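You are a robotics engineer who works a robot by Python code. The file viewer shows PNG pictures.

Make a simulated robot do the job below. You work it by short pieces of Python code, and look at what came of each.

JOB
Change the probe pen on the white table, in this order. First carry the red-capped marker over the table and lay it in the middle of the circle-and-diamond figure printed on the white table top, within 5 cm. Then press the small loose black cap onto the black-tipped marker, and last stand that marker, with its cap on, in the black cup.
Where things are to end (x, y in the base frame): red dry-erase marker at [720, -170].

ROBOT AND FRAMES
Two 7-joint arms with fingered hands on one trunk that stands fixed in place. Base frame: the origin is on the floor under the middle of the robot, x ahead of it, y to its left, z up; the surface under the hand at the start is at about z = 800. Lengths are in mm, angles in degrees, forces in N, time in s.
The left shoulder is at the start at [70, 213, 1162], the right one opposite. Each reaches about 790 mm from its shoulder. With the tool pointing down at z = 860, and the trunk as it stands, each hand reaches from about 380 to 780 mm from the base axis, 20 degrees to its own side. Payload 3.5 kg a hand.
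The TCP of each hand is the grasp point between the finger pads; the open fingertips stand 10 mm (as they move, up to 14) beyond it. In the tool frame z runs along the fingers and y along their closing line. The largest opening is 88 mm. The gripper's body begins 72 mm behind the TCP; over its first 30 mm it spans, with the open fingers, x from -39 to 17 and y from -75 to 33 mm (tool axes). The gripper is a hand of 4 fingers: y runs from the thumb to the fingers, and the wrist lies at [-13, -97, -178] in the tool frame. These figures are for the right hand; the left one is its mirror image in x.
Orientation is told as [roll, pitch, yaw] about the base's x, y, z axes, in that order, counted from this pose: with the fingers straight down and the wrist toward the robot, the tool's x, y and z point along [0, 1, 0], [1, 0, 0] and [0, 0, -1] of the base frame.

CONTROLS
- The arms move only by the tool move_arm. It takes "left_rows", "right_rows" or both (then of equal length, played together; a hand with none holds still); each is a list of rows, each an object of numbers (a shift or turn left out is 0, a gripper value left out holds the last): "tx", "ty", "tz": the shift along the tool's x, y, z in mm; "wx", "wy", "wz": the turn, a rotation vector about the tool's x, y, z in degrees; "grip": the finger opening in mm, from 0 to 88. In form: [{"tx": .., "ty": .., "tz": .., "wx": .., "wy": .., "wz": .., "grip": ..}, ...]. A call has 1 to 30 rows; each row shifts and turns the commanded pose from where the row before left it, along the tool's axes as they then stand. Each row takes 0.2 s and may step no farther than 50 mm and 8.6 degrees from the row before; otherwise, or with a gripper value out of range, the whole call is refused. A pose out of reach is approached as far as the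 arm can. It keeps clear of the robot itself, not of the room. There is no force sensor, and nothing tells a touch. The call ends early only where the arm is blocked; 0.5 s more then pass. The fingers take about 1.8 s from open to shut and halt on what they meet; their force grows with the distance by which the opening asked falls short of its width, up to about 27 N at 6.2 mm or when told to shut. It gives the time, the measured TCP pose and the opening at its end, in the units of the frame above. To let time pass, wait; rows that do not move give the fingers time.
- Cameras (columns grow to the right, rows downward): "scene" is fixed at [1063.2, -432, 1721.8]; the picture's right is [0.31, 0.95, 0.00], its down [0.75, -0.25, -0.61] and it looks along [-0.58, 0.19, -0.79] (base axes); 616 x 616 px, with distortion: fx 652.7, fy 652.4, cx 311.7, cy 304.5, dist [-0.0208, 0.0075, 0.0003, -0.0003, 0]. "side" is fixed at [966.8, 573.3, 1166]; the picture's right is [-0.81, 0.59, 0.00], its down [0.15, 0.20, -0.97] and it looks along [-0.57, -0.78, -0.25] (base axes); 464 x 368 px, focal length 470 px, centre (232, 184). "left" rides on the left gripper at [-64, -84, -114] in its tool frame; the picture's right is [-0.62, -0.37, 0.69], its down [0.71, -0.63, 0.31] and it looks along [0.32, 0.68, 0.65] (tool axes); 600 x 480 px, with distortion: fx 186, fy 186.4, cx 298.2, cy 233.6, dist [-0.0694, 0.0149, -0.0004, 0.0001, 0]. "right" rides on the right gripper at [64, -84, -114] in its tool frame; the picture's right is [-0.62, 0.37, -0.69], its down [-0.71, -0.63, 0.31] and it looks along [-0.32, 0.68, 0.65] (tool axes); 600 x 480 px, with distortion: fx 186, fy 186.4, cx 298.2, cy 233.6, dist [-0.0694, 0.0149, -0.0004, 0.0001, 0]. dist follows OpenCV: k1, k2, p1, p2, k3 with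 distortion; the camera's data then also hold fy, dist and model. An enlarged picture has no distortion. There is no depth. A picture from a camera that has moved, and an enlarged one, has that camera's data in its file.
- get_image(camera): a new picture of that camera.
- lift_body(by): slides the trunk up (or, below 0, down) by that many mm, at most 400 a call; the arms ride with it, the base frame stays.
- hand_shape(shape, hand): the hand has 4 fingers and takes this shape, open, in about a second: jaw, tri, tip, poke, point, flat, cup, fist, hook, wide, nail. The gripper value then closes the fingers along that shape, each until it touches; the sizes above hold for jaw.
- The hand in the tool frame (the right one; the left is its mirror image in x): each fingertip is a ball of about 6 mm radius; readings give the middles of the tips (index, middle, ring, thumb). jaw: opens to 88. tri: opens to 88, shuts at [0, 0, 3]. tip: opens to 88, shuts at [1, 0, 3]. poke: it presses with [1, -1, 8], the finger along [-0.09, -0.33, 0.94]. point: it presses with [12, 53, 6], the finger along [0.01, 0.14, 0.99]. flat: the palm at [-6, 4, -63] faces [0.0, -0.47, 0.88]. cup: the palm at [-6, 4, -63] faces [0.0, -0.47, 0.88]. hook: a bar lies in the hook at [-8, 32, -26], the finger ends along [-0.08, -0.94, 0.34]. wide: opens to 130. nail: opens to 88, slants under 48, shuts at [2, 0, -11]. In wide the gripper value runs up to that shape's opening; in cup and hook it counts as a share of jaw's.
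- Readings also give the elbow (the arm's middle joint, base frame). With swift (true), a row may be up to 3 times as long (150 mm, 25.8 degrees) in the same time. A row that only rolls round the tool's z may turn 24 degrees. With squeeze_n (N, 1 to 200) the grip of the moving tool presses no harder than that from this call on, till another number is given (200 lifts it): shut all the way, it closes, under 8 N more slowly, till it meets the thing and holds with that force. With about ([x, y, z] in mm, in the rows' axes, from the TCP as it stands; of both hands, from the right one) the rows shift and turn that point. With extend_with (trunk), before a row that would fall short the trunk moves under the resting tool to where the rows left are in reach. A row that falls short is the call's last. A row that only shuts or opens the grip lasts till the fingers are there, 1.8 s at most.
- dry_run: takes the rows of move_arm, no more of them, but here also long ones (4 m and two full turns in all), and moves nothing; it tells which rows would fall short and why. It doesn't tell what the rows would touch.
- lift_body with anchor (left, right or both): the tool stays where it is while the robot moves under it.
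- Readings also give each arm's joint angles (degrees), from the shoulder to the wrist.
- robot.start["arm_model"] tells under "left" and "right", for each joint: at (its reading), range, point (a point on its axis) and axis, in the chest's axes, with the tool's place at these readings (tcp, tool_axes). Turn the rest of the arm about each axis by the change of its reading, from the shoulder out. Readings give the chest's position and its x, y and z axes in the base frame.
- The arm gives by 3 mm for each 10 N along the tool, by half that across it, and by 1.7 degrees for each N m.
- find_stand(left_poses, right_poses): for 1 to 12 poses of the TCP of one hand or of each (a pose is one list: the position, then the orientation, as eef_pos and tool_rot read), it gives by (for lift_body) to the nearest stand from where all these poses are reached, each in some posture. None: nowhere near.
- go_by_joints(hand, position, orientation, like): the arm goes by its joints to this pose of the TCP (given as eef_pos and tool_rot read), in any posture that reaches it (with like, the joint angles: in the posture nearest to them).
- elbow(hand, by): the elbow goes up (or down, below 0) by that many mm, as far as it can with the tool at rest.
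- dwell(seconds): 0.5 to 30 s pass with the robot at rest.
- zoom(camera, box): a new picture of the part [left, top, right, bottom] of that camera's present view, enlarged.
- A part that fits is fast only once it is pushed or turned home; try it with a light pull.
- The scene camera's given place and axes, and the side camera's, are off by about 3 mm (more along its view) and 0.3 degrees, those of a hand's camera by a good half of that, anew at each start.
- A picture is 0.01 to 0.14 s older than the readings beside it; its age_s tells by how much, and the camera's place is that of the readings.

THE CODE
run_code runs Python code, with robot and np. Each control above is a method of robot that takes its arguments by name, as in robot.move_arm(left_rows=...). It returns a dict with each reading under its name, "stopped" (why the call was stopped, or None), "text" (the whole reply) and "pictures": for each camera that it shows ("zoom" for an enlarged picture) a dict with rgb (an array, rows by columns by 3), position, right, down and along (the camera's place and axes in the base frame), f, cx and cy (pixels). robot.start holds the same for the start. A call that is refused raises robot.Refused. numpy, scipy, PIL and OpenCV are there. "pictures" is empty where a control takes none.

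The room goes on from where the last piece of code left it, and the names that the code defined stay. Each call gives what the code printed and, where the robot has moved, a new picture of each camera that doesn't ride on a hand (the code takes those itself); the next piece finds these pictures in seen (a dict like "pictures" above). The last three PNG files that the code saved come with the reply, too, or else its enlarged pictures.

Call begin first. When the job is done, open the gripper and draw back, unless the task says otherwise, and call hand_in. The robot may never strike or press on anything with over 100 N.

Request:
begin()

```text
The code runs in /workdir/runs/start0.
time: 0.0
left_eef_pos: [505.7, 49.6, 1097.6]
left_tool_rot: [0.1, 0.1, 0.0]
left_opening: 87.9
left_shape: jaw
left_fingertips: [[-5.5, 49.3, 2.3], [9.7, 49.7, 2.8], [23.5, 50.0, 0.6], [-0.5, -50.1, 0.9]]
left_joint angles: [144.3, 12.4, 57.7, 106.3, 58.3, -8.6, 1.4]
left_elbow: [252.7, 251.5, 1393.7]
right_eef_pos: [387.4, -430.8, 1139.8]
right_tool_rot: [0.0, 0.1, -0.1]
right_opening: 87.5
right_shape: jaw
right_fingertips: [[4.7, 48.7, 2.3], [-9.4, 50.3, 3.1], [-23.3, 49.8, 0.3], [-0.5, -50.2, 0.6]]
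right_joint angles: [154.3, -3.8, -76.4, 114.2, -68.0, -20.1, -21.0]
right_elbow: [204.0, -221.2, 1427.2]
trunk travel left (down, up): [-725.0, 115.0]
chest position: [3.1, -0.9, 1161.3]
chest axes: [[1.0, -0.0004, -0.0026], [0.0004, 1.0, 0.0009], [0.0026, -0.0009, 1.0]]
at 0 s; pictures: scene, side
```

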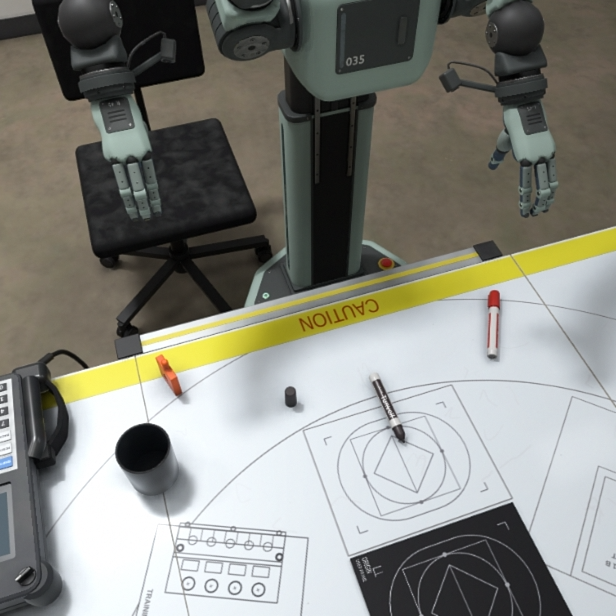

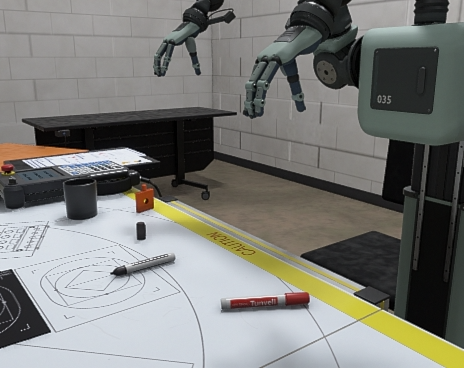

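```python
import numpy as np, cv2
from PIL import Image
print(robot.start.keys())
for k,v in robot.start['pictures'].items():
    print(k,{a:b for a,b in v.items() if a!='rgb'})
print(robot.start['arm_model'])
def save(p,name): Image.fromarray(np.asarray(p['rgb']).astype(np.uint8)).save(name)
z1=robot.zoom(camera='scene',box=[260,350,440,470])['pictures']['zoom']; save(z1,'z1.png')
print({a:b for a,b in z1.items() if a!='rgb'}, z1['rgb'].shape)
z2=robot.zoom(camera='scene',box=[440,270,550,380])['pictures']['zoom']; save(z2,'z2.png')
z3=robot.zoom(camera='side',box=[50,165,200,285])['pictures']['zoom']; save(z3,'z3.png')
```

```text
dict_keys(['stopped', 'text', 'time', 'left_eef_pos', 'left_tool_rot', 'left_opening', 'left_shape', 'left_fingertips', 'left_joint angles', 'left_elbow', 'right_eef_pos', 'right_tool_rot', 'right_opening', 'right_shape', 'right_fingertips', 'right_joint angles', 'right_elbow', 'trunk travel left (down, up)', 'chest position', 'chest axes', 'pictures', 'arm_model'])
scene {'position': array([1063.2, -432. , 1721.8]), 'right': array([0.314 , 0.9494, 0.    ]), 'down': array([ 0.7544, -0.2495, -0.6071]), 'along': array([-0.5764,  0.1906, -0.7946]), 'f': 652.7, 'cx': 311.7, 'cy': 304.5, 'fy': 652.4, 'dist': array([-0.0208,  0.0075,  0.0003, -0.0003,  0.    ]), 'model': 'radial', 'age_s': 0.035}
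right {'position': array([ 304. , -366.3, 1252.4]), 'right': array([ 0.3678, -0.6204,  0.6927]), 'down': array([-0.6311, -0.7136, -0.3041]), 'along': array([ 0.683 , -0.3254, -0.6541]), 'f': 186.0, 'cx': 298.2, 'cy': 233.6, 'fy': 186.4, 'dist': array([-0.0694,  0.0149, -0.0004,  0.0001,  0.    ]), 'model': 'radial', 'age_s': 0.045}
left {'position': array([ 422.4,  -15.6, 1211.2]), 'right': array([-0.3691, -0.62  , -0.6924]), 'down': array([-0.6305,  0.7143, -0.3036]), 'along': array([ 0.6828,  0.3245, -0.6545]), 'f': 186.0, 'cx': 298.2, 'cy': 233.6, 'fy': 186.4, 'dist': array([-0.0694,  0.0149, -0.0004,  0.0001,  0.    ]), 'model': 'radial', 'age_s': 0.044}
side {'position': array([ 966.8,  573.3, 1166. ]), 'right': array([-0.807 ,  0.5906,  0.    ]), 'down': array([ 0.1499,  0.2048, -0.9673]), 'along': array([-0.5712, -0.7806, -0.2538]), 'f': 470.5, 'cx': 232.0, 'cy': 184.0, 'age_s': 0.036}
{'left': {'at': [144.28, 12.44, 57.72, 106.29, 58.32, -8.57, 1.42], 'range': [[-66.0, 170.0], [-23.0, 147.0], [-147.0, 147.0], [2.0, 144.0], [-84.0, 84.0], [-115.0, 115.0], [-172.0, 172.0]], 'point': [[67.0, 146.4, 0.2], [67.0, 213.9, 0.2], [117.3, 233.0, 70.5], [250.2, 253.8, 229.8], [350.0, 64.0, 166.8], [401.8, 63.7, 116.3], [435.1, 63.6, 72.6]], 'axis': [[0.0, -1.0, 0.0009], [-0.8134, 0.0005, 0.5817], [-0.568, -0.216, -0.7941], [0.6208, 0.5211, -0.5858], [0.6968, -0.0242, 0.7169], [-0.0202, -0.9997, -0.0142], [-0.6052, 0.0009, 0.7961]], 'slides': [False, False, False, False, False, False, False], 'tcp': [499.5, 50.9, -61.1], 'tool_axes': [[0.0004, 1.0, -0.0008], [1.0, -0.0004, 0.0043], [0.0043, -0.0008, -1.0]]}, 'right': {'at': [154.35, -3.82, -76.41, 114.2, -68.04, -20.08, -21.0], 'range': [[-66.0, 170.0], [-23.0, 147.0], [-147.0, 147.0], [2.0, 144.0], [-84.0, 84.0], [-115.0, 115.0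], [-172.0, 172.0]], 'point': [[67.0, -144.4, 0.5], [67.0, -211.9, 0.5], [105.0, -205.9, 80.2], [200.7, -220.1, 265.0], [224.3, -431.9, 198.0], [283.9, -440.9, 158.0], [317.1, -441.0, 114.2]], 'axis': [[0.0, -1.0, 0.0009], [0.9026, -0.0004, -0.4305], [0.4296, 0.0674, 0.9005], [0.8706, 0.234, -0.4328], [-0.4902, 0.3361, -0.8042], [-0.286, -0.9336, -0.2159], [0.6051, -0.0012, -0.7962]], 'slides': [False, False, False, False, False, False, False], 'tcp': [381.5, -428.6, -19.5], 'tool_axes': [[0.0006, 1.0, -0.0011], [1.0, -0.0006, 0.0041], [0.0041, -0.0011, -1.0]]}}
{'position': array([1063.2, -432. , 1721.8]), 'right': array([0.314 , 0.9494, 0.    ]), 'down': array([ 0.7544, -0.2495, -0.6071]), 'along': array([-0.5764,  0.1906, -0.7946]), 'f': 2229.3, 'cx': 176.8, 'cy': -53.1, 'age_s': 0.035} (616, 616, 3)
at 0 s; pictures: z1.png, z2.png, z3.png
```

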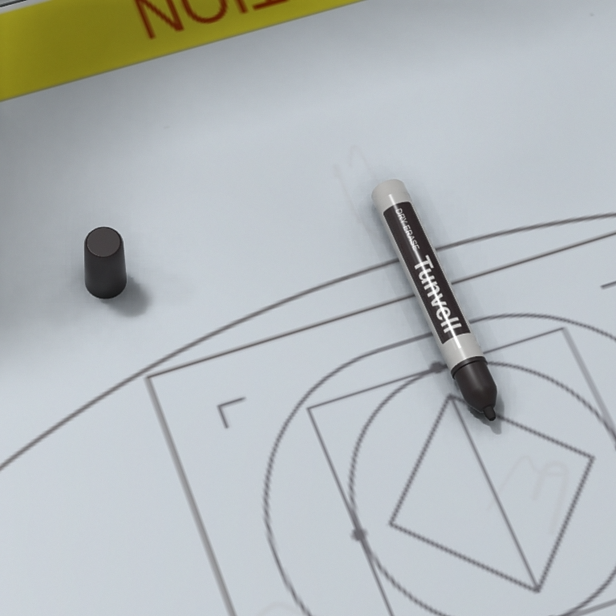

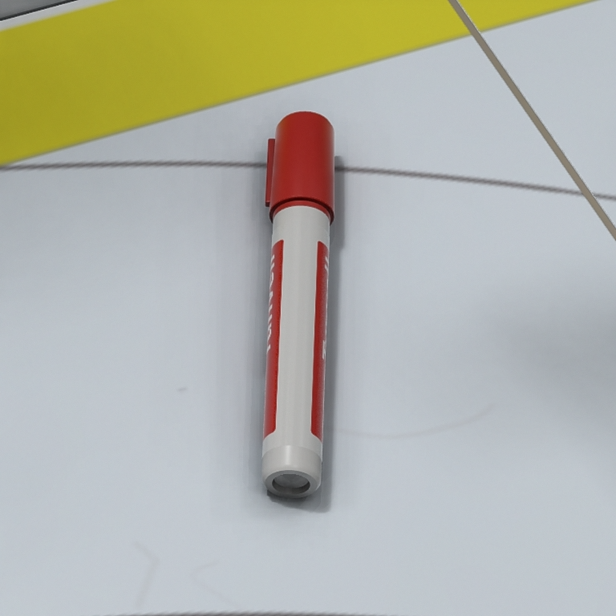

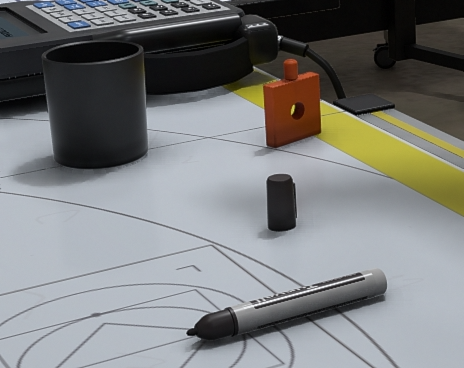

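```python
def ray(p,u,v):
    if 'dist' in p and p.get('dist') is not None:
        K=np.array([[p['f'],0,p['cx']],[0,p.get('fy',p['f']),p['cy']],[0,0,1]])
        x,y=cv2.undistortPoints(np.array([[[u,v]]],float),K,np.array(p['dist'],float))[0,0]
    else:
        x,y=(u-p['cx'])/p['f'],(v-p['cy'])/p.get('fy',p['f'])
    d=np.array(p['along'])+x*np.array(p['right'])+y*np.array(p['down'])
    return np.array(p['position'],float),d/np.linalg.norm(d)
def onz(p,u,v,z):
    o,d=ray(p,u,v); return o+d*(z-o[2])/d[2]
def tri(*obs):
    A=np.zeros((3,3));b=np.zeros(3);rs=[]
    for p,u,v in obs:
        o,d=ray(p,u,v);M=np.eye(3)-np.outer(d,d);A+=M;b+=M@o;rs.append((o,M))
    X=np.linalg.solve(A,b)
    return X.round(1),[round(float(np.linalg.norm(M@(X-o))),1) for o,M in rs]
def proj(p,X):
    X=np.array(X,float)-np.array(p['position']); z=X@np.array(p['along'])
    x,y=X@np.array(p['right'])/z,X@np.array(p['down'])/z
    if p.get('dist') is not None:
        k1,k2,p1,p2,k3=p['dist'];r2=x*x+y*y;s=1+k1*r2+k2*r2*r2+k3*r2**3
        x,y=x*s+2*p1*x*y+p2*(r2+2*x*x),y*s+p1*(r2+2*y*y)+2*p2*x*y
    return np.array([p['cx']+p['f']*x,p['cy']+p.get('fy',p['f'])*y])
def zoom(cam,box,name=None):
    p=robot.zoom(camera=cam,box=[int(round(b)) for b in box])['pictures']['zoom']
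    if name: save(p,name)
    return p
def img(cam,name=None):
    p=robot.get_image(camera=cam)['pictures'][cam]
    if name: save(p,name)
    return p
a1=zoom('side',[100,205,190,285],'a1.png')
a2=zoom('scene',[240,345,343,448],'a2.png')
a3=zoom('side',[210,260,320,340],'a3.png')
```

```text
at 0 s; pictures: a1.png, a2.png, a3.png
```

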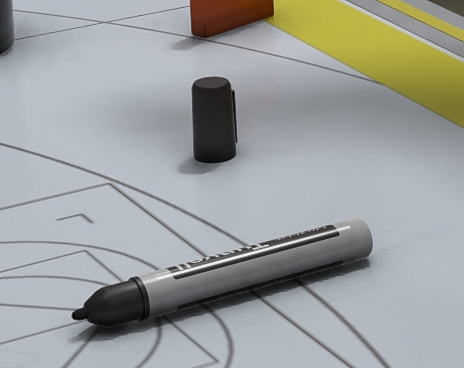

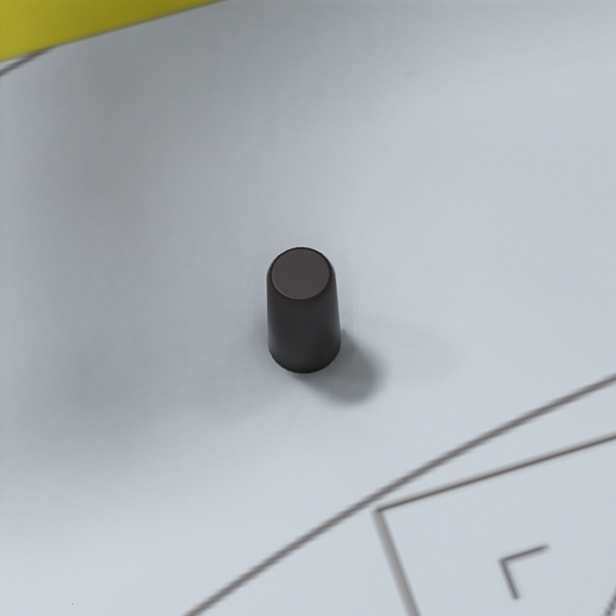

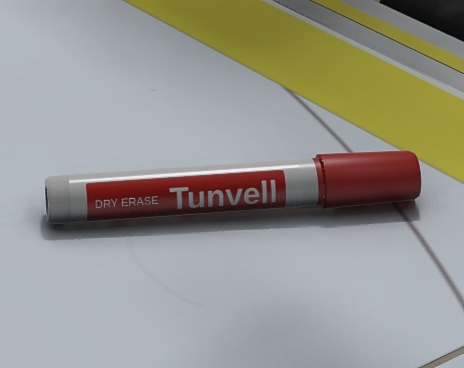

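```python
print('corner',tri((a2,377,511),(a1,111,183)))
print('corner L',tri((a2,502,561),(a1,81,214)))
print('cap top',tri((a2,301,273),(a1,211,82)))
print('cap base',tri((a2,305,342),(a1,215,155)))
print('black tip',tri((z1,492,418),(a1,73,316)))
print('black tail',tri((z1,387,190),(a1,368,236)))
print('black ring',tri((z1,469,368),(a1,142,297)))
print('red tail',tri((z2,291,483),(a3,46,200)))
print('red cap end',tri((z2,305,130),(a3,418,174)))
S=robot.start['pictures']['scene'];D=robot.start['pictures']['side']
print('cup rim',tri((S,143,448),(z3,93,51)))
for z in (795,800,805):
  print(z,'diamond',onz(S,404,465,z), onz(S,304,429,z),onz(S,453,386,z),onz(S,512,502,z),onz(S,349,557,z))
```

```text
corner (array([ 620.1, -299.9,  796.4]), [1.7, 1.7])
corner L (array([ 644.5, -273.8,  796.7]), [1.1, 1.1])
cap top (array([ 567. , -303.2,  832.7]), [1.1, 1.1])
cap base (array([ 567.2, -303.1,  796.8]), [1.4, 1.4])
black tip (array([ 692.7, -161.7,  805.6]), [0.6, 0.6])
black tail (array([ 566.2, -161.9,  804.9]), [2.0, 2.0])
black ring (array([ 665.7, -161.6,  805.4]), [1.6, 1.6])
red tail (array([596.8,  38.9, 806.1]), [0.1, 0.1])
red cap end (array([477.2, 106.9, 807.3]), [0.9, 0.9])
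cup rim (array([ 616.2, -531.4,  882.4]), [2.4, 2.4])
795 diamond [ 723.51592696 -173.2313165   795.        ] [ 619.34838755 -297.88145773  795.        ] [622.46755672 -43.17564335 795.        ] [826.05974967 -46.44975082 795.        ] [ 824.24038196 -298.65135807  795.        ]
800 diamond [ 725.34849101 -174.62734954  800.        ] [ 621.74292582 -298.60501482  800.        ] [624.84526736 -45.27331468 800.        ] [827.33909932 -48.52975864 800.        ] [ 825.52954693 -299.37076162  800.        ]
805 diamond [ 727.18105507 -176.02338258  805.        ] [ 624.13746408 -299.32857191  805.        ] [627.22297799 -47.370986   805.        ] [828.61844897 -50.60976646 805.        ] [ 826.81871189 -300.09016517  805.        ]
at 0 s; pictures: none, as the robot has not moved
```

```python
from scipy.spatial.transform import Rotation as Rot
R0=np.array([[0,1,0],[1,0,0],[0,0,-1.]]).T
def R_of(rpy): return Rot.from_euler('xyz',rpy,degrees=True).as_matrix()@R0
def rpy_of(R): return Rot.from_matrix(R@R0.T).as_euler('xyz',degrees=True)
st=dict(robot.start)
def upd(r):
    for k,v in r.items():
        if k not in('pictures',): st[k]=v
    if r.get('stopped'): print('STOPPED',r['stopped'])
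    return r
def pose(h): return np.array(st[h+'_eef_pos'],float),R_of(st[h+'_tool_rot'])
def show(h): print(h,st[h+'_eef_pos'],st[h+'_tool_rot'],'open',st[h+'_opening'],'q',st[h+'_joint angles'],'elb',st[h+'_elbow'],'t',st['time'])
def mkrows(p0,Ra,p1,Rb,step=30,ang=6,n=None):
    p0=np.array(p0,float);p1=np.array(p1,float)
    rv=Rot.from_matrix(Ra.T@Rb).as_rotvec()
    if n is None: n=max(1,int(np.ceil(np.linalg.norm(p1-p0)/step)),int(np.ceil(np.degrees(np.linalg.norm(rv))/ang)))
    rows=[];R=Ra.copy();dR=Rot.from_rotvec(rv/n).as_matrix()
    for i in range(n):
        t=R.T@((p1-p0)/n);w=np.degrees(rv/n)
        rows.append(dict(tx=float(t[0]),ty=float(t[1]),tz=float(t[2]),wx=float(w[0]),wy=float(w[1]),wz=float(w[2])))
        R=R@dR
    return rows
def play(h,rows,**kw):
    for i in range(0,len(rows),30):
        r=upd(robot.move_arm(**{h+'_rows':rows[i:i+30]},**kw))
        if r.get('stopped'): print(r['text']);break
    return r
def goto(h,p,R=None,step=30,ang=6,grip=None,**kw):
    p0,Ra=pose(h)
    Rb=Ra if R is None else (R_of(R) if np.ndim(R)==1 else R)
    rows=mkrows(p0,Ra,p,Rb,step,ang)
    if grip is not None: rows[0]['grip']=float(grip)
    r=play(h,rows,**kw);show(h);return r
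def shift(h,d,step=30,**kw):
    p0,Ra=pose(h); r=play(h,mkrows(p0,Ra,p0+np.array(d,float),Ra,step),**kw);show(h);return r
def grip(h,g,**kw):
    r=upd(robot.move_arm(**{h+'_rows':[{'grip':float(g)}]},**kw));show(h);print(st[h+'_fingertips']);return r
def dry(h,wps):
    p,R=pose(h);rows=[]
    for q,Q in wps:
        Q=R_of(Q) if np.ndim(Q)==1 else Q
        rows+=mkrows(p,R,q,Q,n=1);p,R=np.array(q,float),Q
    print(robot.dry_run(**{h+'_rows':rows})['text'])
dry('right',[([480,-200,1000],[0,0,30]),([537,73,920],[0,0,60]),([537,73,810],[0,0,60]),([537,73,900],[0,0,60]),([730,-172,900],[0,0,0]),([730,-172,810],[0,0,0]),([730,-172,900],[0,0,0]),([620,-162,900],[0,0,90]),([620,-162,810],[0,0,90])])
print('edge',onz(S,300,308,797),onz(S,500,258,797),onz(S,150,352,797))
L0=img('left','L0.png');Rr0=img('right','R0.png')
```

```text
every row is in reach
right fingertips at the last pose, as now bent (base frame): [[614.0, -112.0, 809.0], [628.0, -110.0, 808.0], [642.0, -110.0, 811.0], [619.0, -210.0, 810.0]]
edge [ 393.2587513  -232.35200082  797.        ] [399.0203262  162.47185688 797.        ] [ 402.48829334 -501.50133636  797.        ]
at 0 s; pictures: scene, side, L0.png, R0.png
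```

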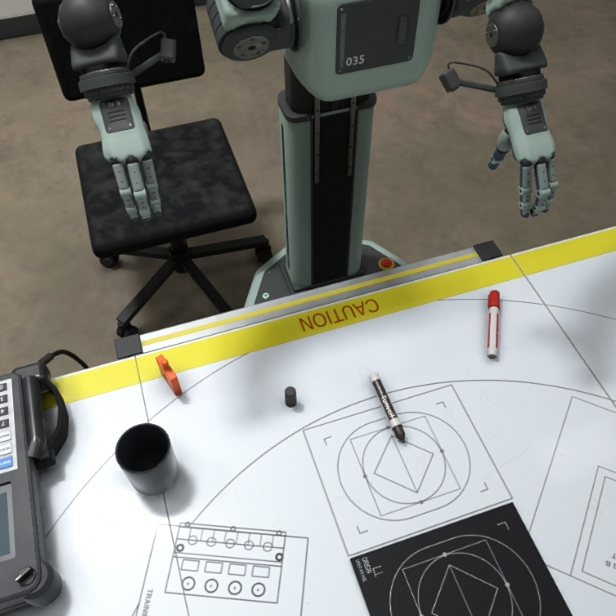

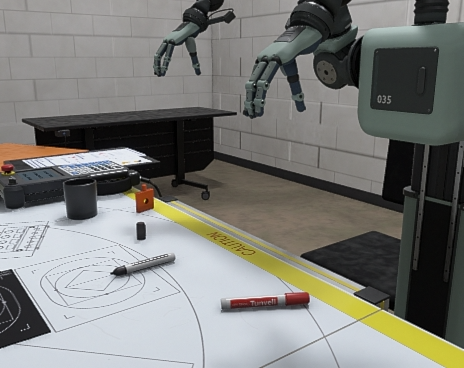

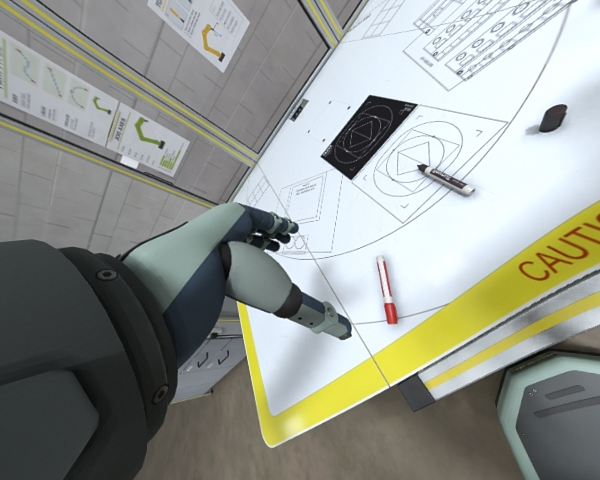

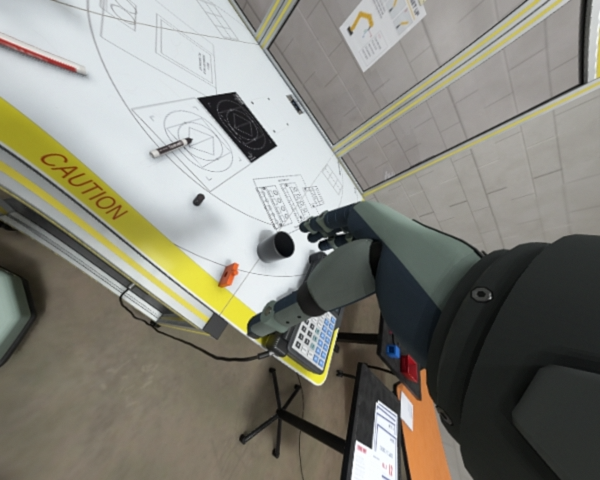

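```python
def Rside(phi):
    c,s=np.cos(np.radians(phi)),np.sin(np.radians(phi))
    z=np.array([c,s,0]);x=np.array([0,0,-1.]);return np.array([x,np.cross(z,x),z]).T
for P in ([520,-50,870],[540,-100,870],[560,0,870]):
  for phi in (-105,-90,-75,-60):
    r=robot.find_stand(left_poses=[list(map(float,P))+list(map(float,rpy_of(Rside(phi))))],right_poses=[[P[0],P[1],940,0,0,45]])
    print(P,phi,r['text'][:200])
dry('left',[([550,-30,900],[0,0,0]),([550,-30,810],[0,0,0]),([550,-30,950],[0,0,0]),([540,-50,950],Rside(-90)),([540,-50,870],Rside(-90))])
```

```text
[520, -50, 870] -105 by: -100.0
[520, -50, 870] -90 by: 0.0
[520, -50, 870] -75 by: 0.0
[520, -50, 870] -60 by: 0.0
[540, -100, 870] -105 by: -200.0
[540, -100, 870] -90 by: -100.0
[540, -100, 870] -75 by: -100.0
[540, -100, 870] -60 by: 0.0
[560, 0, 870] -105 by: -200.0
[560, 0, 870] -90 by: -100.0
[560, 0, 870] -75 by: 0.0
[560, 0, 870] -60 by: 0.0
every row is in reach
left fingertips at the last pose, as now bent (base frame): [[588.0, -52.0, 876.0], [589.0, -53.0, 862.0], [589.0, -50.0, 848.0], [489.0, -51.0, 871.0]]
at 0 s; pictures: scene, side
```

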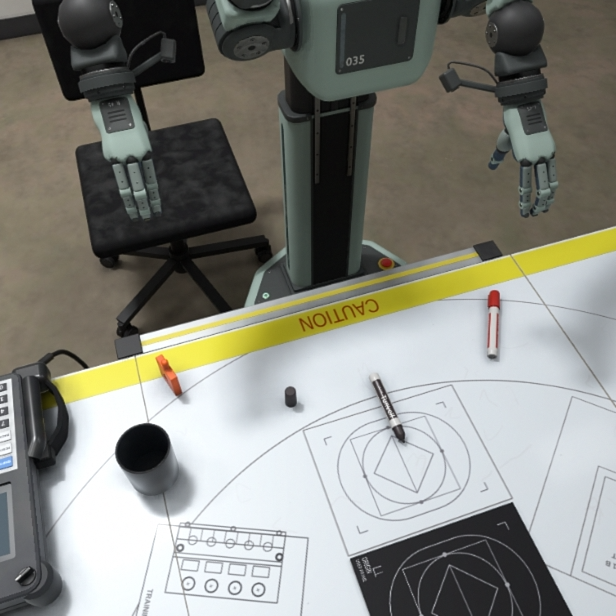

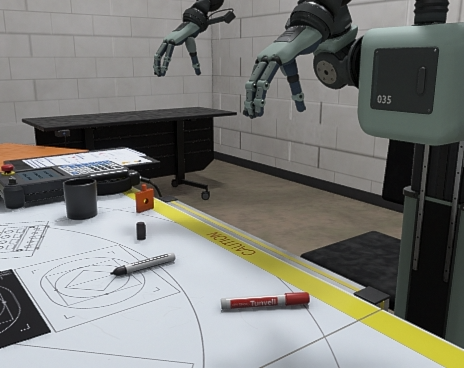

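```python
goto('left',[480,330,1080],[0,0,0],step=35)
goto('right',[480,-200,1020],[0,0,30],step=35,grip=45)
goto('right',[540,71,900],[0,0,60.5],step=30)
Rr1=img('right','R1.png')
```

```text
left [476.8, 331.1, 1080.6] [0.0, 0.1, -0.1] open 87.9 q [158.9, 61.7, 38.2, 115.7, 63.1, -3.5, -41.9] elb [144.0, 463.1, 1299.4] t 2.9
right [480.4, -200.2, 1021.7] [-0.1, 0.4, 29.9] open 44.6 q [149.7, -13.1, -30.4, 120.4, -50.0, -1.6, -27.4] elb [238.8, -159.0, 1402.6] t 5.6
right [538.9, 72.4, 901.2] [0.1, -0.2, 60.7] open 44.6 q [121.3, -12.0, 19.1, 83.3, -14.3, -9.0, -37.2] elb [329.3, -144.1, 1285.8] t 8.3
at 8 s; pictures: scene, side, R1.png
```

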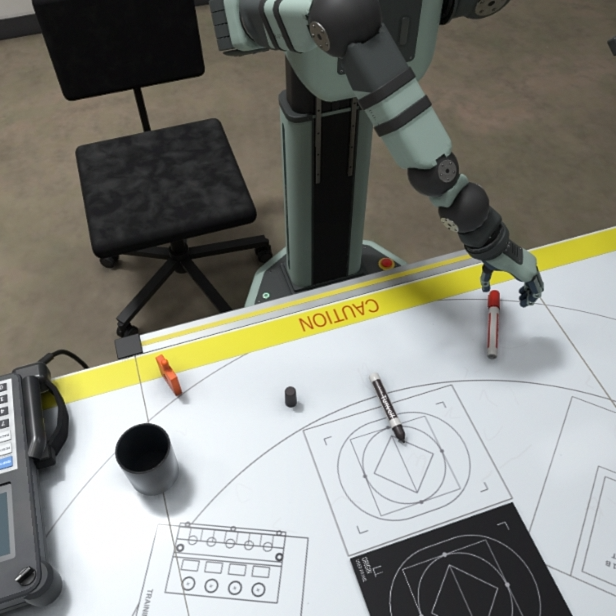

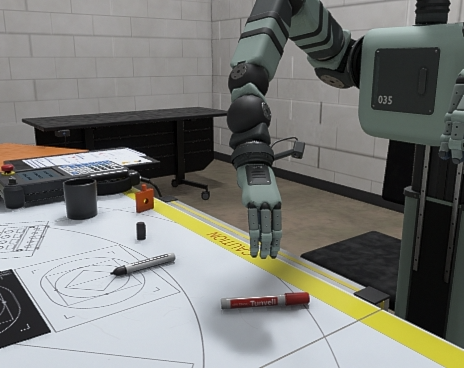

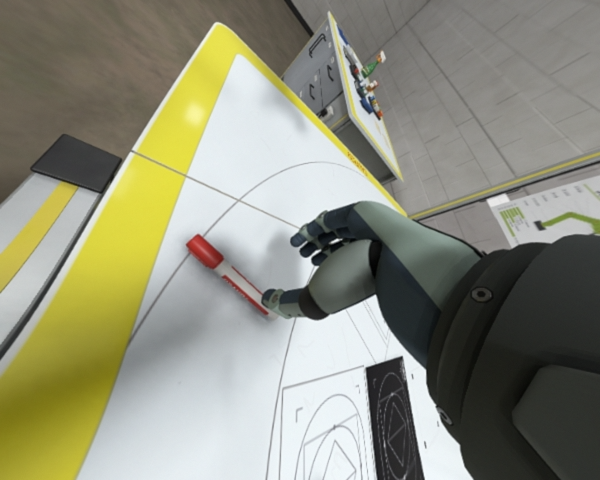

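```python
print(st['right_fingertips'])
goto('right',[536,73.5,840],[0,0,60.5],step=20)
from PIL import ImageDraw
def tips(h):
    p,R=pose(h);return [p+R@np.array(t) for t in st[h+'_fingertips']]
def mark(p,pts,name,col=(0,255,0)):
    im=Image.fromarray(np.asarray(p['rgb']).astype(np.uint8));d=ImageDraw.Draw(im)
    for X in pts:
        u,v=proj(p,X);d.ellipse([u-2,v-2,u+2,v+2],outline=col)
    im.save(name)
def look(cam,X,half,name,pts=()):
    base=img(cam);u,v=proj(base,X);H,W=base['rgb'].shape[:2]
    hv=half*H/W
    u=min(max(u,half),W-half);v=min(max(v,hv),H-hv)
    p=zoom(cam,[u-half,v-hv,u+half,v+hv]);mark(p,pts,name);return p
pts=tips('right')+[[596.8,38.9,806.1],[477.2,106.9,807.3]]
b1=look('right',[537,73,815],110,'b1.png',pts)
b2=look('side',[537,73,825],60,'b2.png',pts)
b3=look('scene',[537,73,825],55,'b3.png',pts)
```

```text
[[4.9, 27.7, 3.7], [-8.5, 28.5, 2.6], [-23.5, 28.7, -0.1], [0.4, -29.3, 3.0]]
right [537.1, 70.8, 838.7] [0.0, -0.2, 60.5] open 44.6 q [111.2, -12.2, 18.4, 79.2, -12.9, -4.5, -41.5] elb [349.7, -141.1, 1240.9] t 9.5
at 9 s; pictures: scene, side, b1.png, b2.png, b3.png
```

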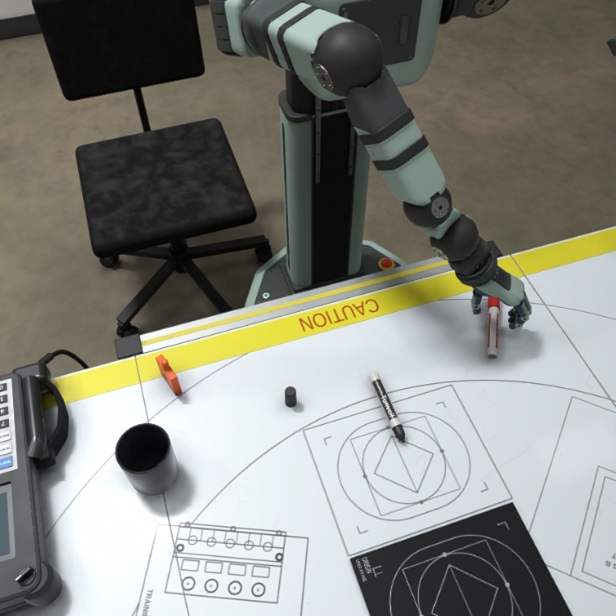

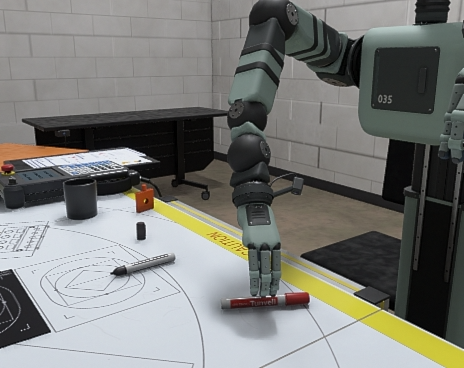

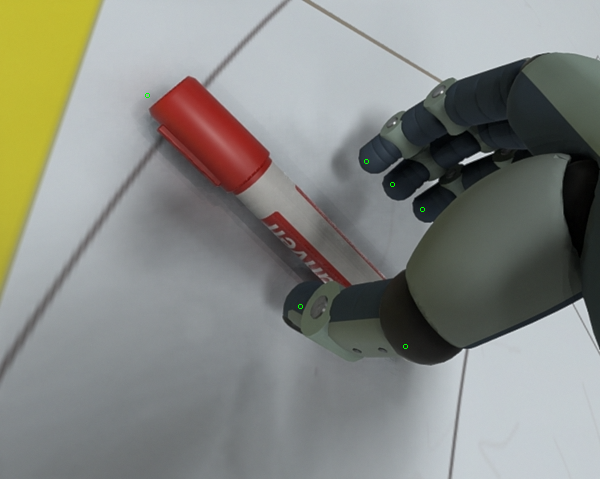

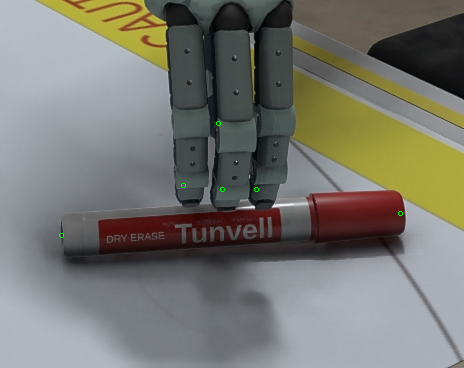

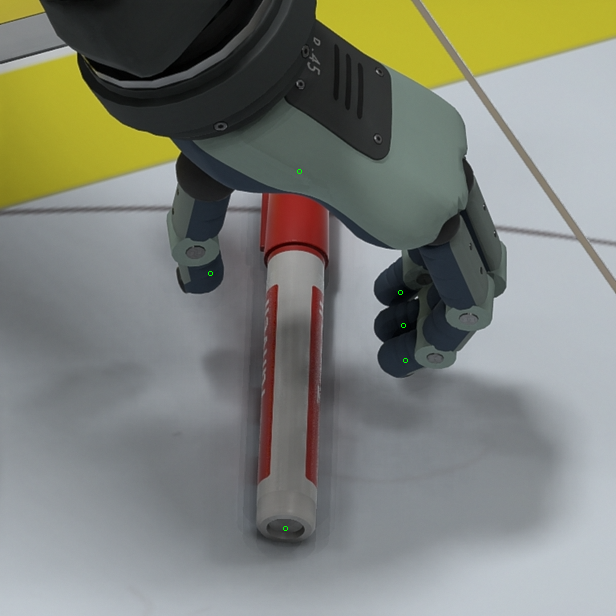

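```python
def projN(p,X):
    X=X-np.array(p['position']); z=X@np.array(p['along'])
    x,y=X@np.array(p['right'])/z,X@np.array(p['down'])/z
    if p.get('dist') is not None:
        k1,k2,p1,p2,k3=p['dist'];r2=x*x+y*y;s=1+k1*r2+k2*r2*r2+k3*r2**3
        x,y=x*s+2*p1*x*y+p2*(r2+2*x*x),y*s+p1*(r2+2*y*y)+2*p2*x*y
    return p['cx']+p['f']*x,p['cy']+p.get('fy',p['f'])*y
def ortho(p,c,half,z,s=3):
    # columns: +y to the right, rows: +x downward
    n=int(2*half*s);g=(np.arange(n)+.5)/s-half
    Y,X=np.meshgrid(c[1]+g,c[0]+g)
    u,v=projN(p,np.stack([X,Y,np.full_like(X,z)],-1))
    return cv2.remap(np.asarray(p['rgb']).astype(np.uint8),u.astype(np.float32),v.astype(np.float32),cv2.INTER_CUBIC)
Rr2=img('right');L1=img('left')
def cross(im):
    im=im.copy();n=im.shape[0];cv2.line(im,(n//2,0),(n//2,n),(0,255,0),1);cv2.line(im,(0,n//2),(n,n//2),(0,255,0),1);return im
c=onz(z2,584,192,800);print(c)
row1=np.hstack([cross(ortho(p,c,40,800,3)) for p in (S,D,L0,L1,Rr1,Rr2)])
c2=onz(S,453,386,800);print(c2)
row2=np.hstack([cross(ortho(p,c2,40,800,3)) for p in (S,D,L0,L1,Rr1,Rr2)])
Image.fromarray(np.vstack([row1,row2])).save('o.png')
```

```text
[524.16084803 183.10750236 800.        ]
[624.84526736 -45.27331468 800.        ]
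at 9 s; pictures: o.png
```

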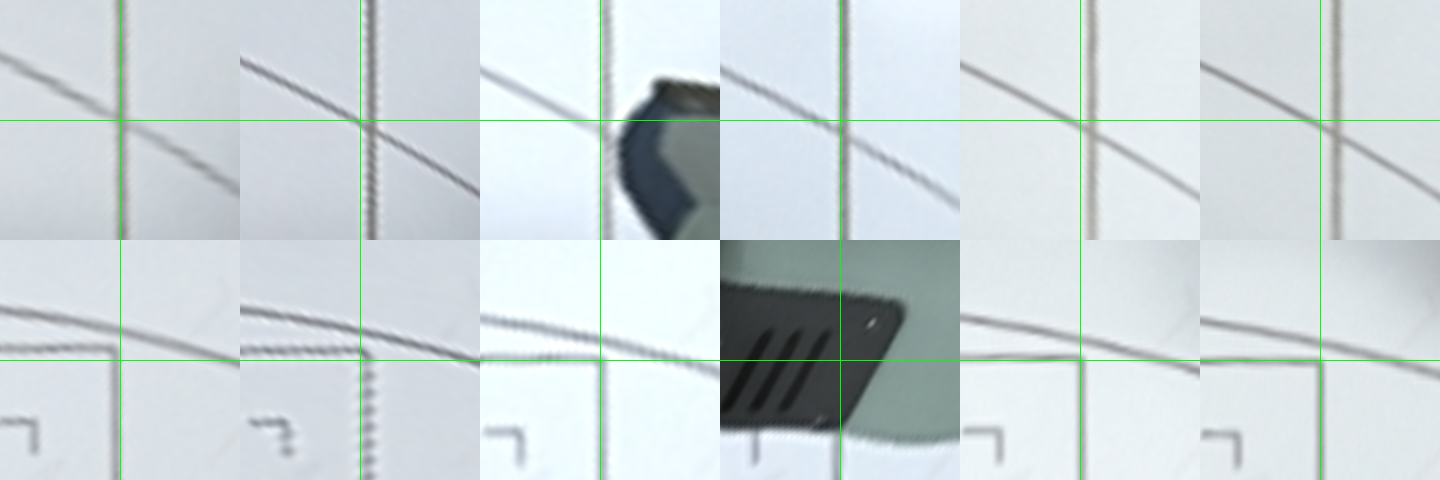

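```python
TZ=800.5
p,R=pose('right')
for nm,(P,u,v) in dict(capend=(b1,171,95),ring=(b1,251,172),tailS=(z2,291,483),ringS=(z2,303,212)).items():
    X=onz(P,u,v,TZ+9.3)
    if nm.endswith('S'): X=X+[3.5,2,0]
    print(nm,X.round(1),(R.T@(X-p)).round(1))
Image.fromarray(np.hstack([cross(ortho(b1,p,75,TZ+9.3,4)),cross(ortho(z2,p-[3.5,2,0],75,TZ+9.3,4))])).save('o.png')
```

```text
capend [483.4 108.8 809.8] [65.4  6.6 28.9]
ring [515.2  91.2 809.8] [29.1  6.9 28.9]
tailS [602.1  39.1 809.8] [-72.2   4.3  28.9]
ringS [512.6  90.5 809.8] [31.   5.  28.9]
at 9 s; pictures: o.png
```

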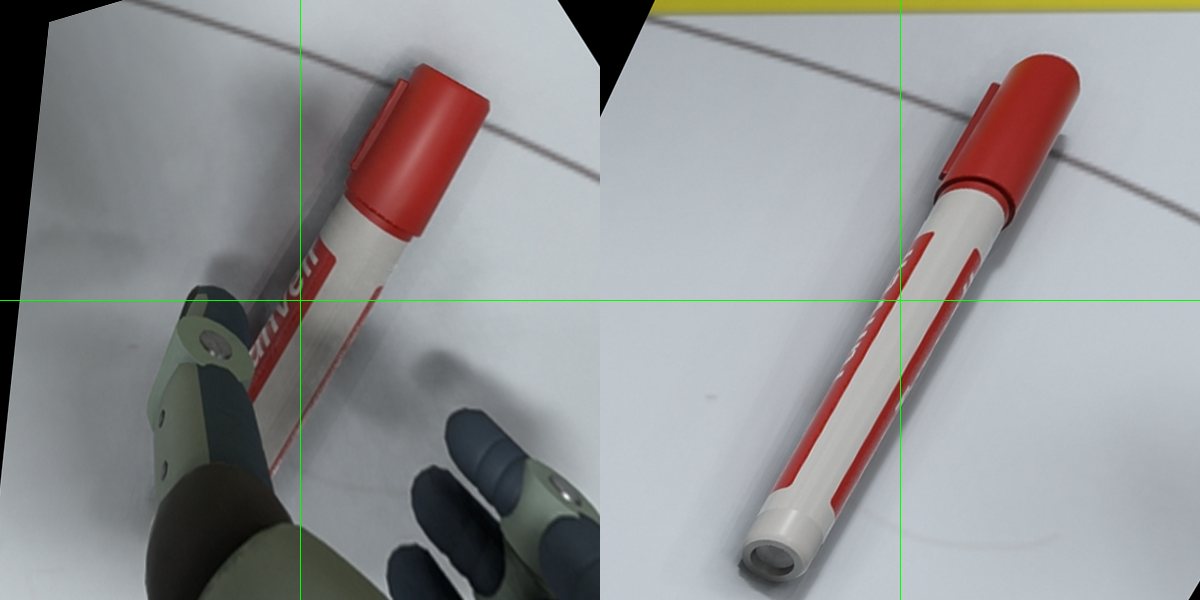

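```python
p,R=pose('right')
goto('right',p+R@np.array([0,5.5,0]))
for g in (34,26,18): grip('right',g)
c1=look('right',pose('right')[0],80,'b1.png',tips('right'))
grip('right',36)
```

```text
right [540.9, 75.9, 838.1] [0.0, -0.2, 60.5] open 44.6 q [110.6, -12.8, 18.6, 77.5, -12.5, -5.5, -41.0] elb [346.9, -139.0, 1237.7] t 10.1
right [540.8, 75.8, 838.3] [0.0, -0.2, 60.5] open 34.2 q [110.7, -12.8, 18.6, 77.6, -12.5, -5.4, -41.0] elb [346.9, -139.0, 1237.7] t 11.2
[[5.2, 23.0, 2.8], [-9.3, 22.3, 3.4], [-22.5, 22.8, -0.2], [0.0, -22.6, 2.3]]
right [540.8, 75.8, 838.3] [0.0, -0.2, 60.5] open 26.7 q [110.7, -12.8, 18.6, 77.6, -12.5, -5.4, -41.0] elb [346.9, -139.0, 1237.7] t 12.2
[[5.3, 19.4, 3.4], [-8.9, 19.3, 3.9], [-22.7, 20.6, -0.4], [0.3, -18.8, 1.1]]
right [540.8, 75.8, 838.3] [0.0, -0.2, 60.5] open 17.0 q [110.7, -12.8, 18.6, 77.6, -12.5, -5.4, -41.0] elb [346.9, -139.0, 1237.7] t 13.3
[[4.3, 14.1, 3.2], [-9.8, 14.8, 3.0], [-23.2, 15.9, 0.9], [-0.4, -14.0, 1.3]]
right [540.8, 75.8, 838.3] [0.0, -0.2, 60.5] open 35.8 q [110.7, -12.8, 18.6, 77.6, -12.5, -5.4, -41.0] elb [346.9, -139.0, 1237.7] t 14.2
[[4.7, 23.1, 3.3], [-8.7, 24.4, 3.8], [-22.9, 24.2, -1.1], [-0.2, -24.9, 1.2]]
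at 14 s; pictures: scene, side, b1.png
```

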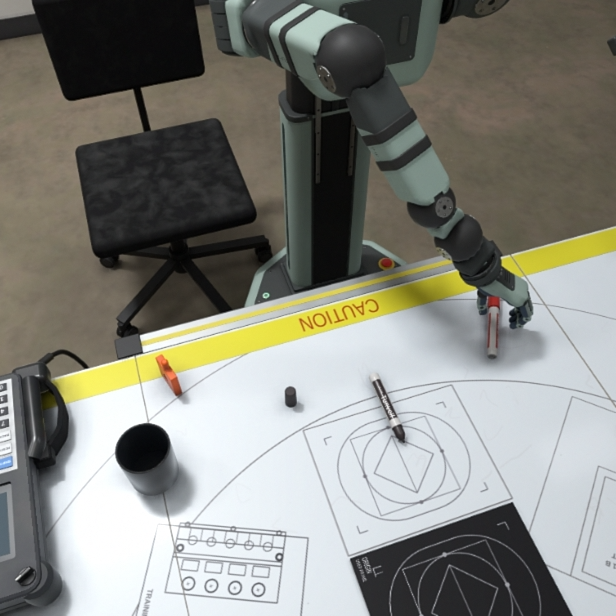

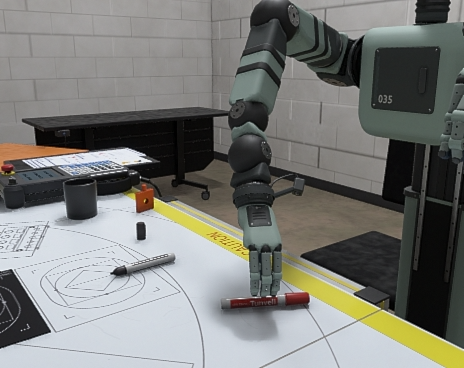

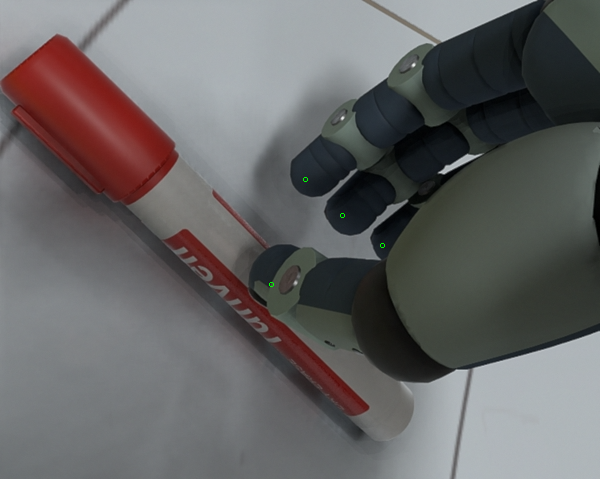

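```python
goto('right',[541.0,75.9,816],step=10)
goto('right',[541.0,75.9,811],step=3)
c1=look('right',pose('right')[0],80,'b1.png',tips('right'))
c2=look('side',pose('right')[0],45,'b2.png',tips('right'))
```

```text
right [541.1, 76.7, 818.4] [0.0, -0.2, 60.6] open 35.8 q [107.0, -13.3, 17.8, 74.8, -12.7, -4.7, -41.8] elb [350.3, -133.4, 1221.1] t 15.3
right [540.8, 76.9, 811.8] [0.0, -0.2, 60.6] open 35.8 q [105.8, -13.4, 17.4, 74.2, -12.8, -4.3, -42.2] elb [354.4, -135.3, 1216.0] t 16.1
at 16 s; pictures: scene, side, b1.png, b2.png
```

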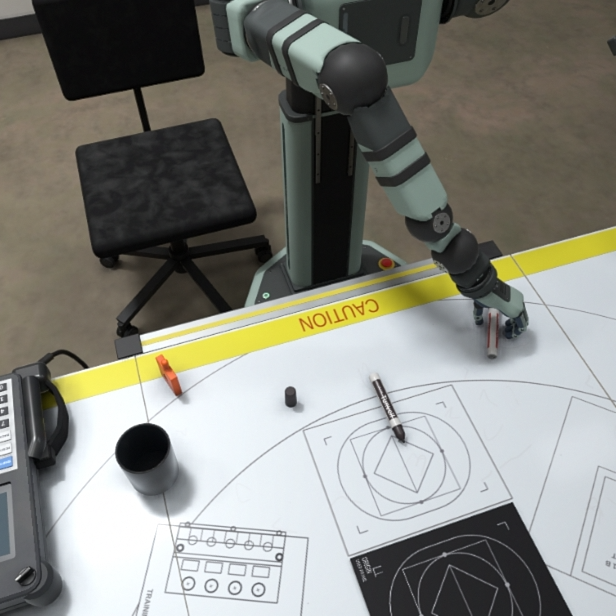

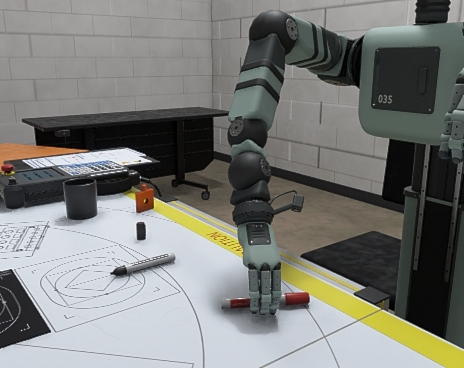

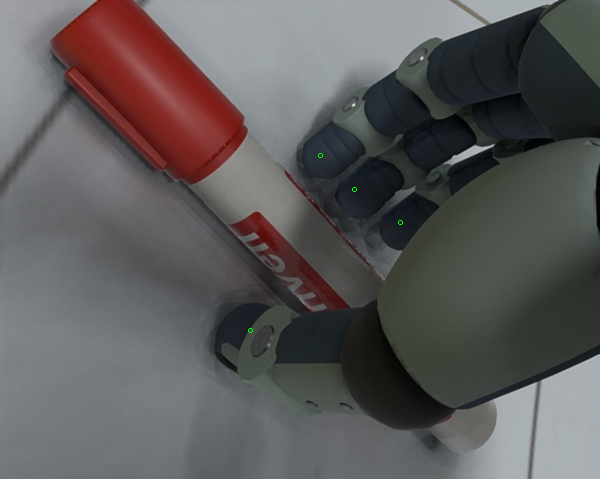

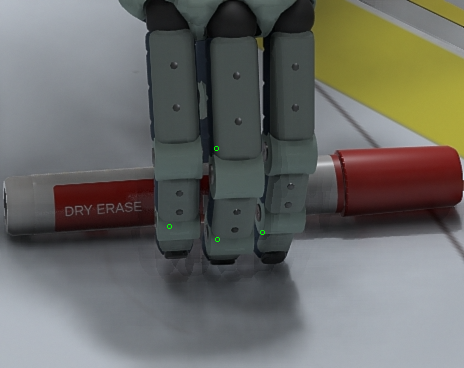

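```python
shift('right',[0,0,-1.5])
grip('right',0,squeeze_n=10)
c1=look('right',pose('right')[0],80,'b1.png',tips('right'))
shift('right',[0,0,24],step=8)
print(st['right_fingertips'])
c1=look('right',pose('right')[0],80,'b2.png',tips('right'))
c2=look('side',pose('right')[0],60,'b3.png',tips('right'))
```

```text
right [540.4, 75.1, 810.9] [0.0, -0.2, 60.5] open 36.2 q [105.7, -13.3, 17.3, 74.2, -12.9, -4.2, -42.2] elb [352.1, -139.4, 1212.9] t 16.7
right [540.2, 74.7, 811.1] [0.0, -0.2, 60.5] open 25.7 q [105.7, -13.3, 17.3, 74.2, -12.9, -4.3, -42.2] elb [352.1, -139.4, 1212.9] t 17.4
[[5.1, 16.8, 2.6], [-9.5, 16.8, 2.9], [-22.7, 16.8, -0.5], [-0.1, -20.1, 2.4]]
right [540.4, 75.3, 833.5] [0.0, -0.2, 60.5] open 13.0 q [109.8, -13.0, 18.2, 77.0, -12.8, -5.1, -41.1] elb [349.3, -138.6, 1231.6] t 18.7
[[5.1, 10.4, 2.5], [-9.1, 8.3, 2.4], [-23.8, 6.8, 0.9], [1.2, -14.8, 2.7]]
at 19 s; pictures: scene, side, b1.png, b2.png, b3.png
```

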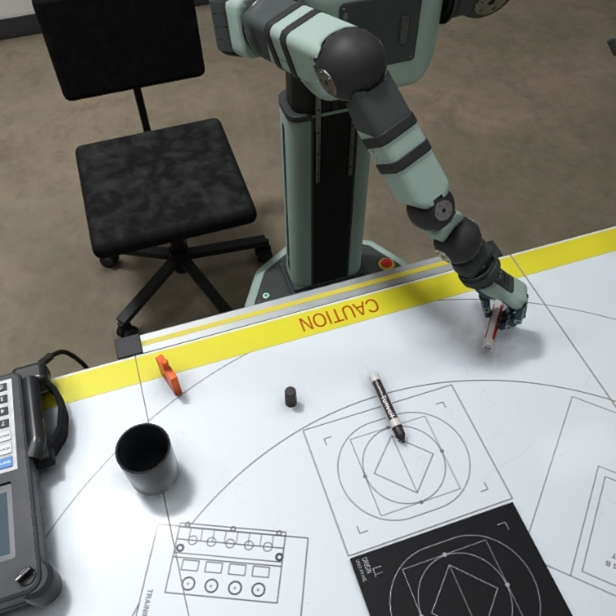

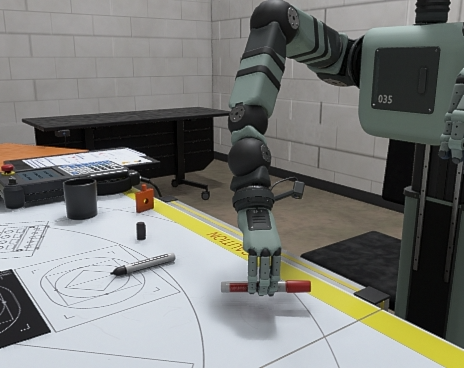

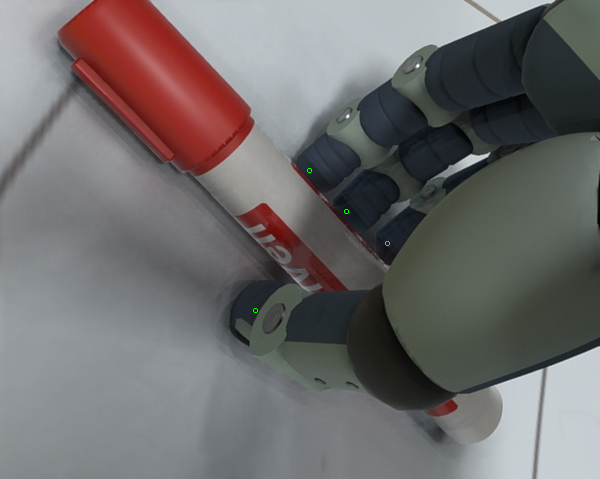

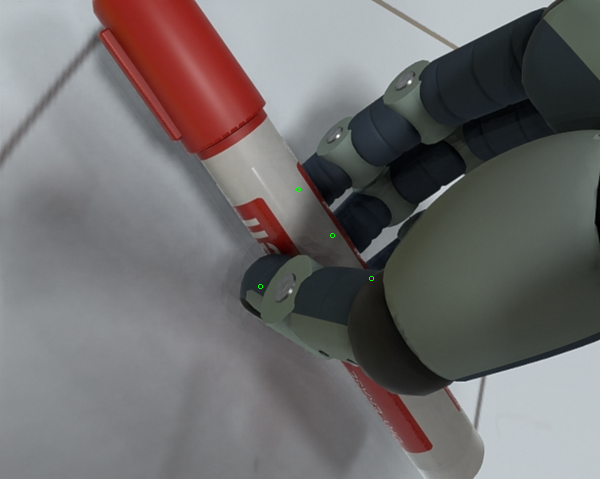

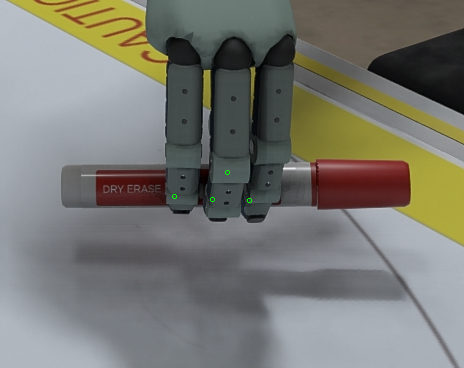

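```python
def grip(h,g,wait=1.0,**kw):
    r=upd(robot.move_arm(**{h+'_rows':[{'grip':float(g)}]},**kw))
    if wait: r=upd(robot.dwell(seconds=wait))
    show(h);print(st[h+'_fingertips']);return r
shift('right',[0,0,45],step=15)
goto('right',[731,-174,875],[0,0,11],step=20,ang=4)
goto('right',[731,-174,830],[0,0,11],step=12)
print(st['right_fingertips'])
c1=look('right',pose('right')[0],100,'b1.png',tips('right'))
c2=look('side',pose('right')[0],60,'b2.png',tips('right'))
c3=look('scene',pose('right')[0],70,'b3.png',tips('right'))
```

```text
right [539.5, 78.0, 877.7] [0.0, -0.2, 60.5] open 11.8 q [116.9, -12.2, 19.9, 81.0, -12.6, -7.5, -39.0] elb [337.3, -140.8, 1265.5] t 19.8
right [731.5, -174.3, 877.2] [-0.3, -0.4, 11.2] open 11.1 q [98.5, 3.1, 11.7, 39.1, 2.7, -22.9, -18.3] elb [366.8, -221.1, 1178.4] t 24.2
right [731.4, -175.9, 830.3] [-0.1, 0.1, 10.9] open 11.0 q [89.0, 2.2, 11.6, 28.8, 1.5, -24.1, -18.3] elb [367.4, -219.1, 1129.2] t 26.0
[[5.2, 8.7, 3.6], [-9.0, 8.8, 3.3], [-23.2, 6.5, 0.4], [-1.2, -15.2, 2.2]]
at 26 s; pictures: scene, side, b1.png, b2.png, b3.png
```

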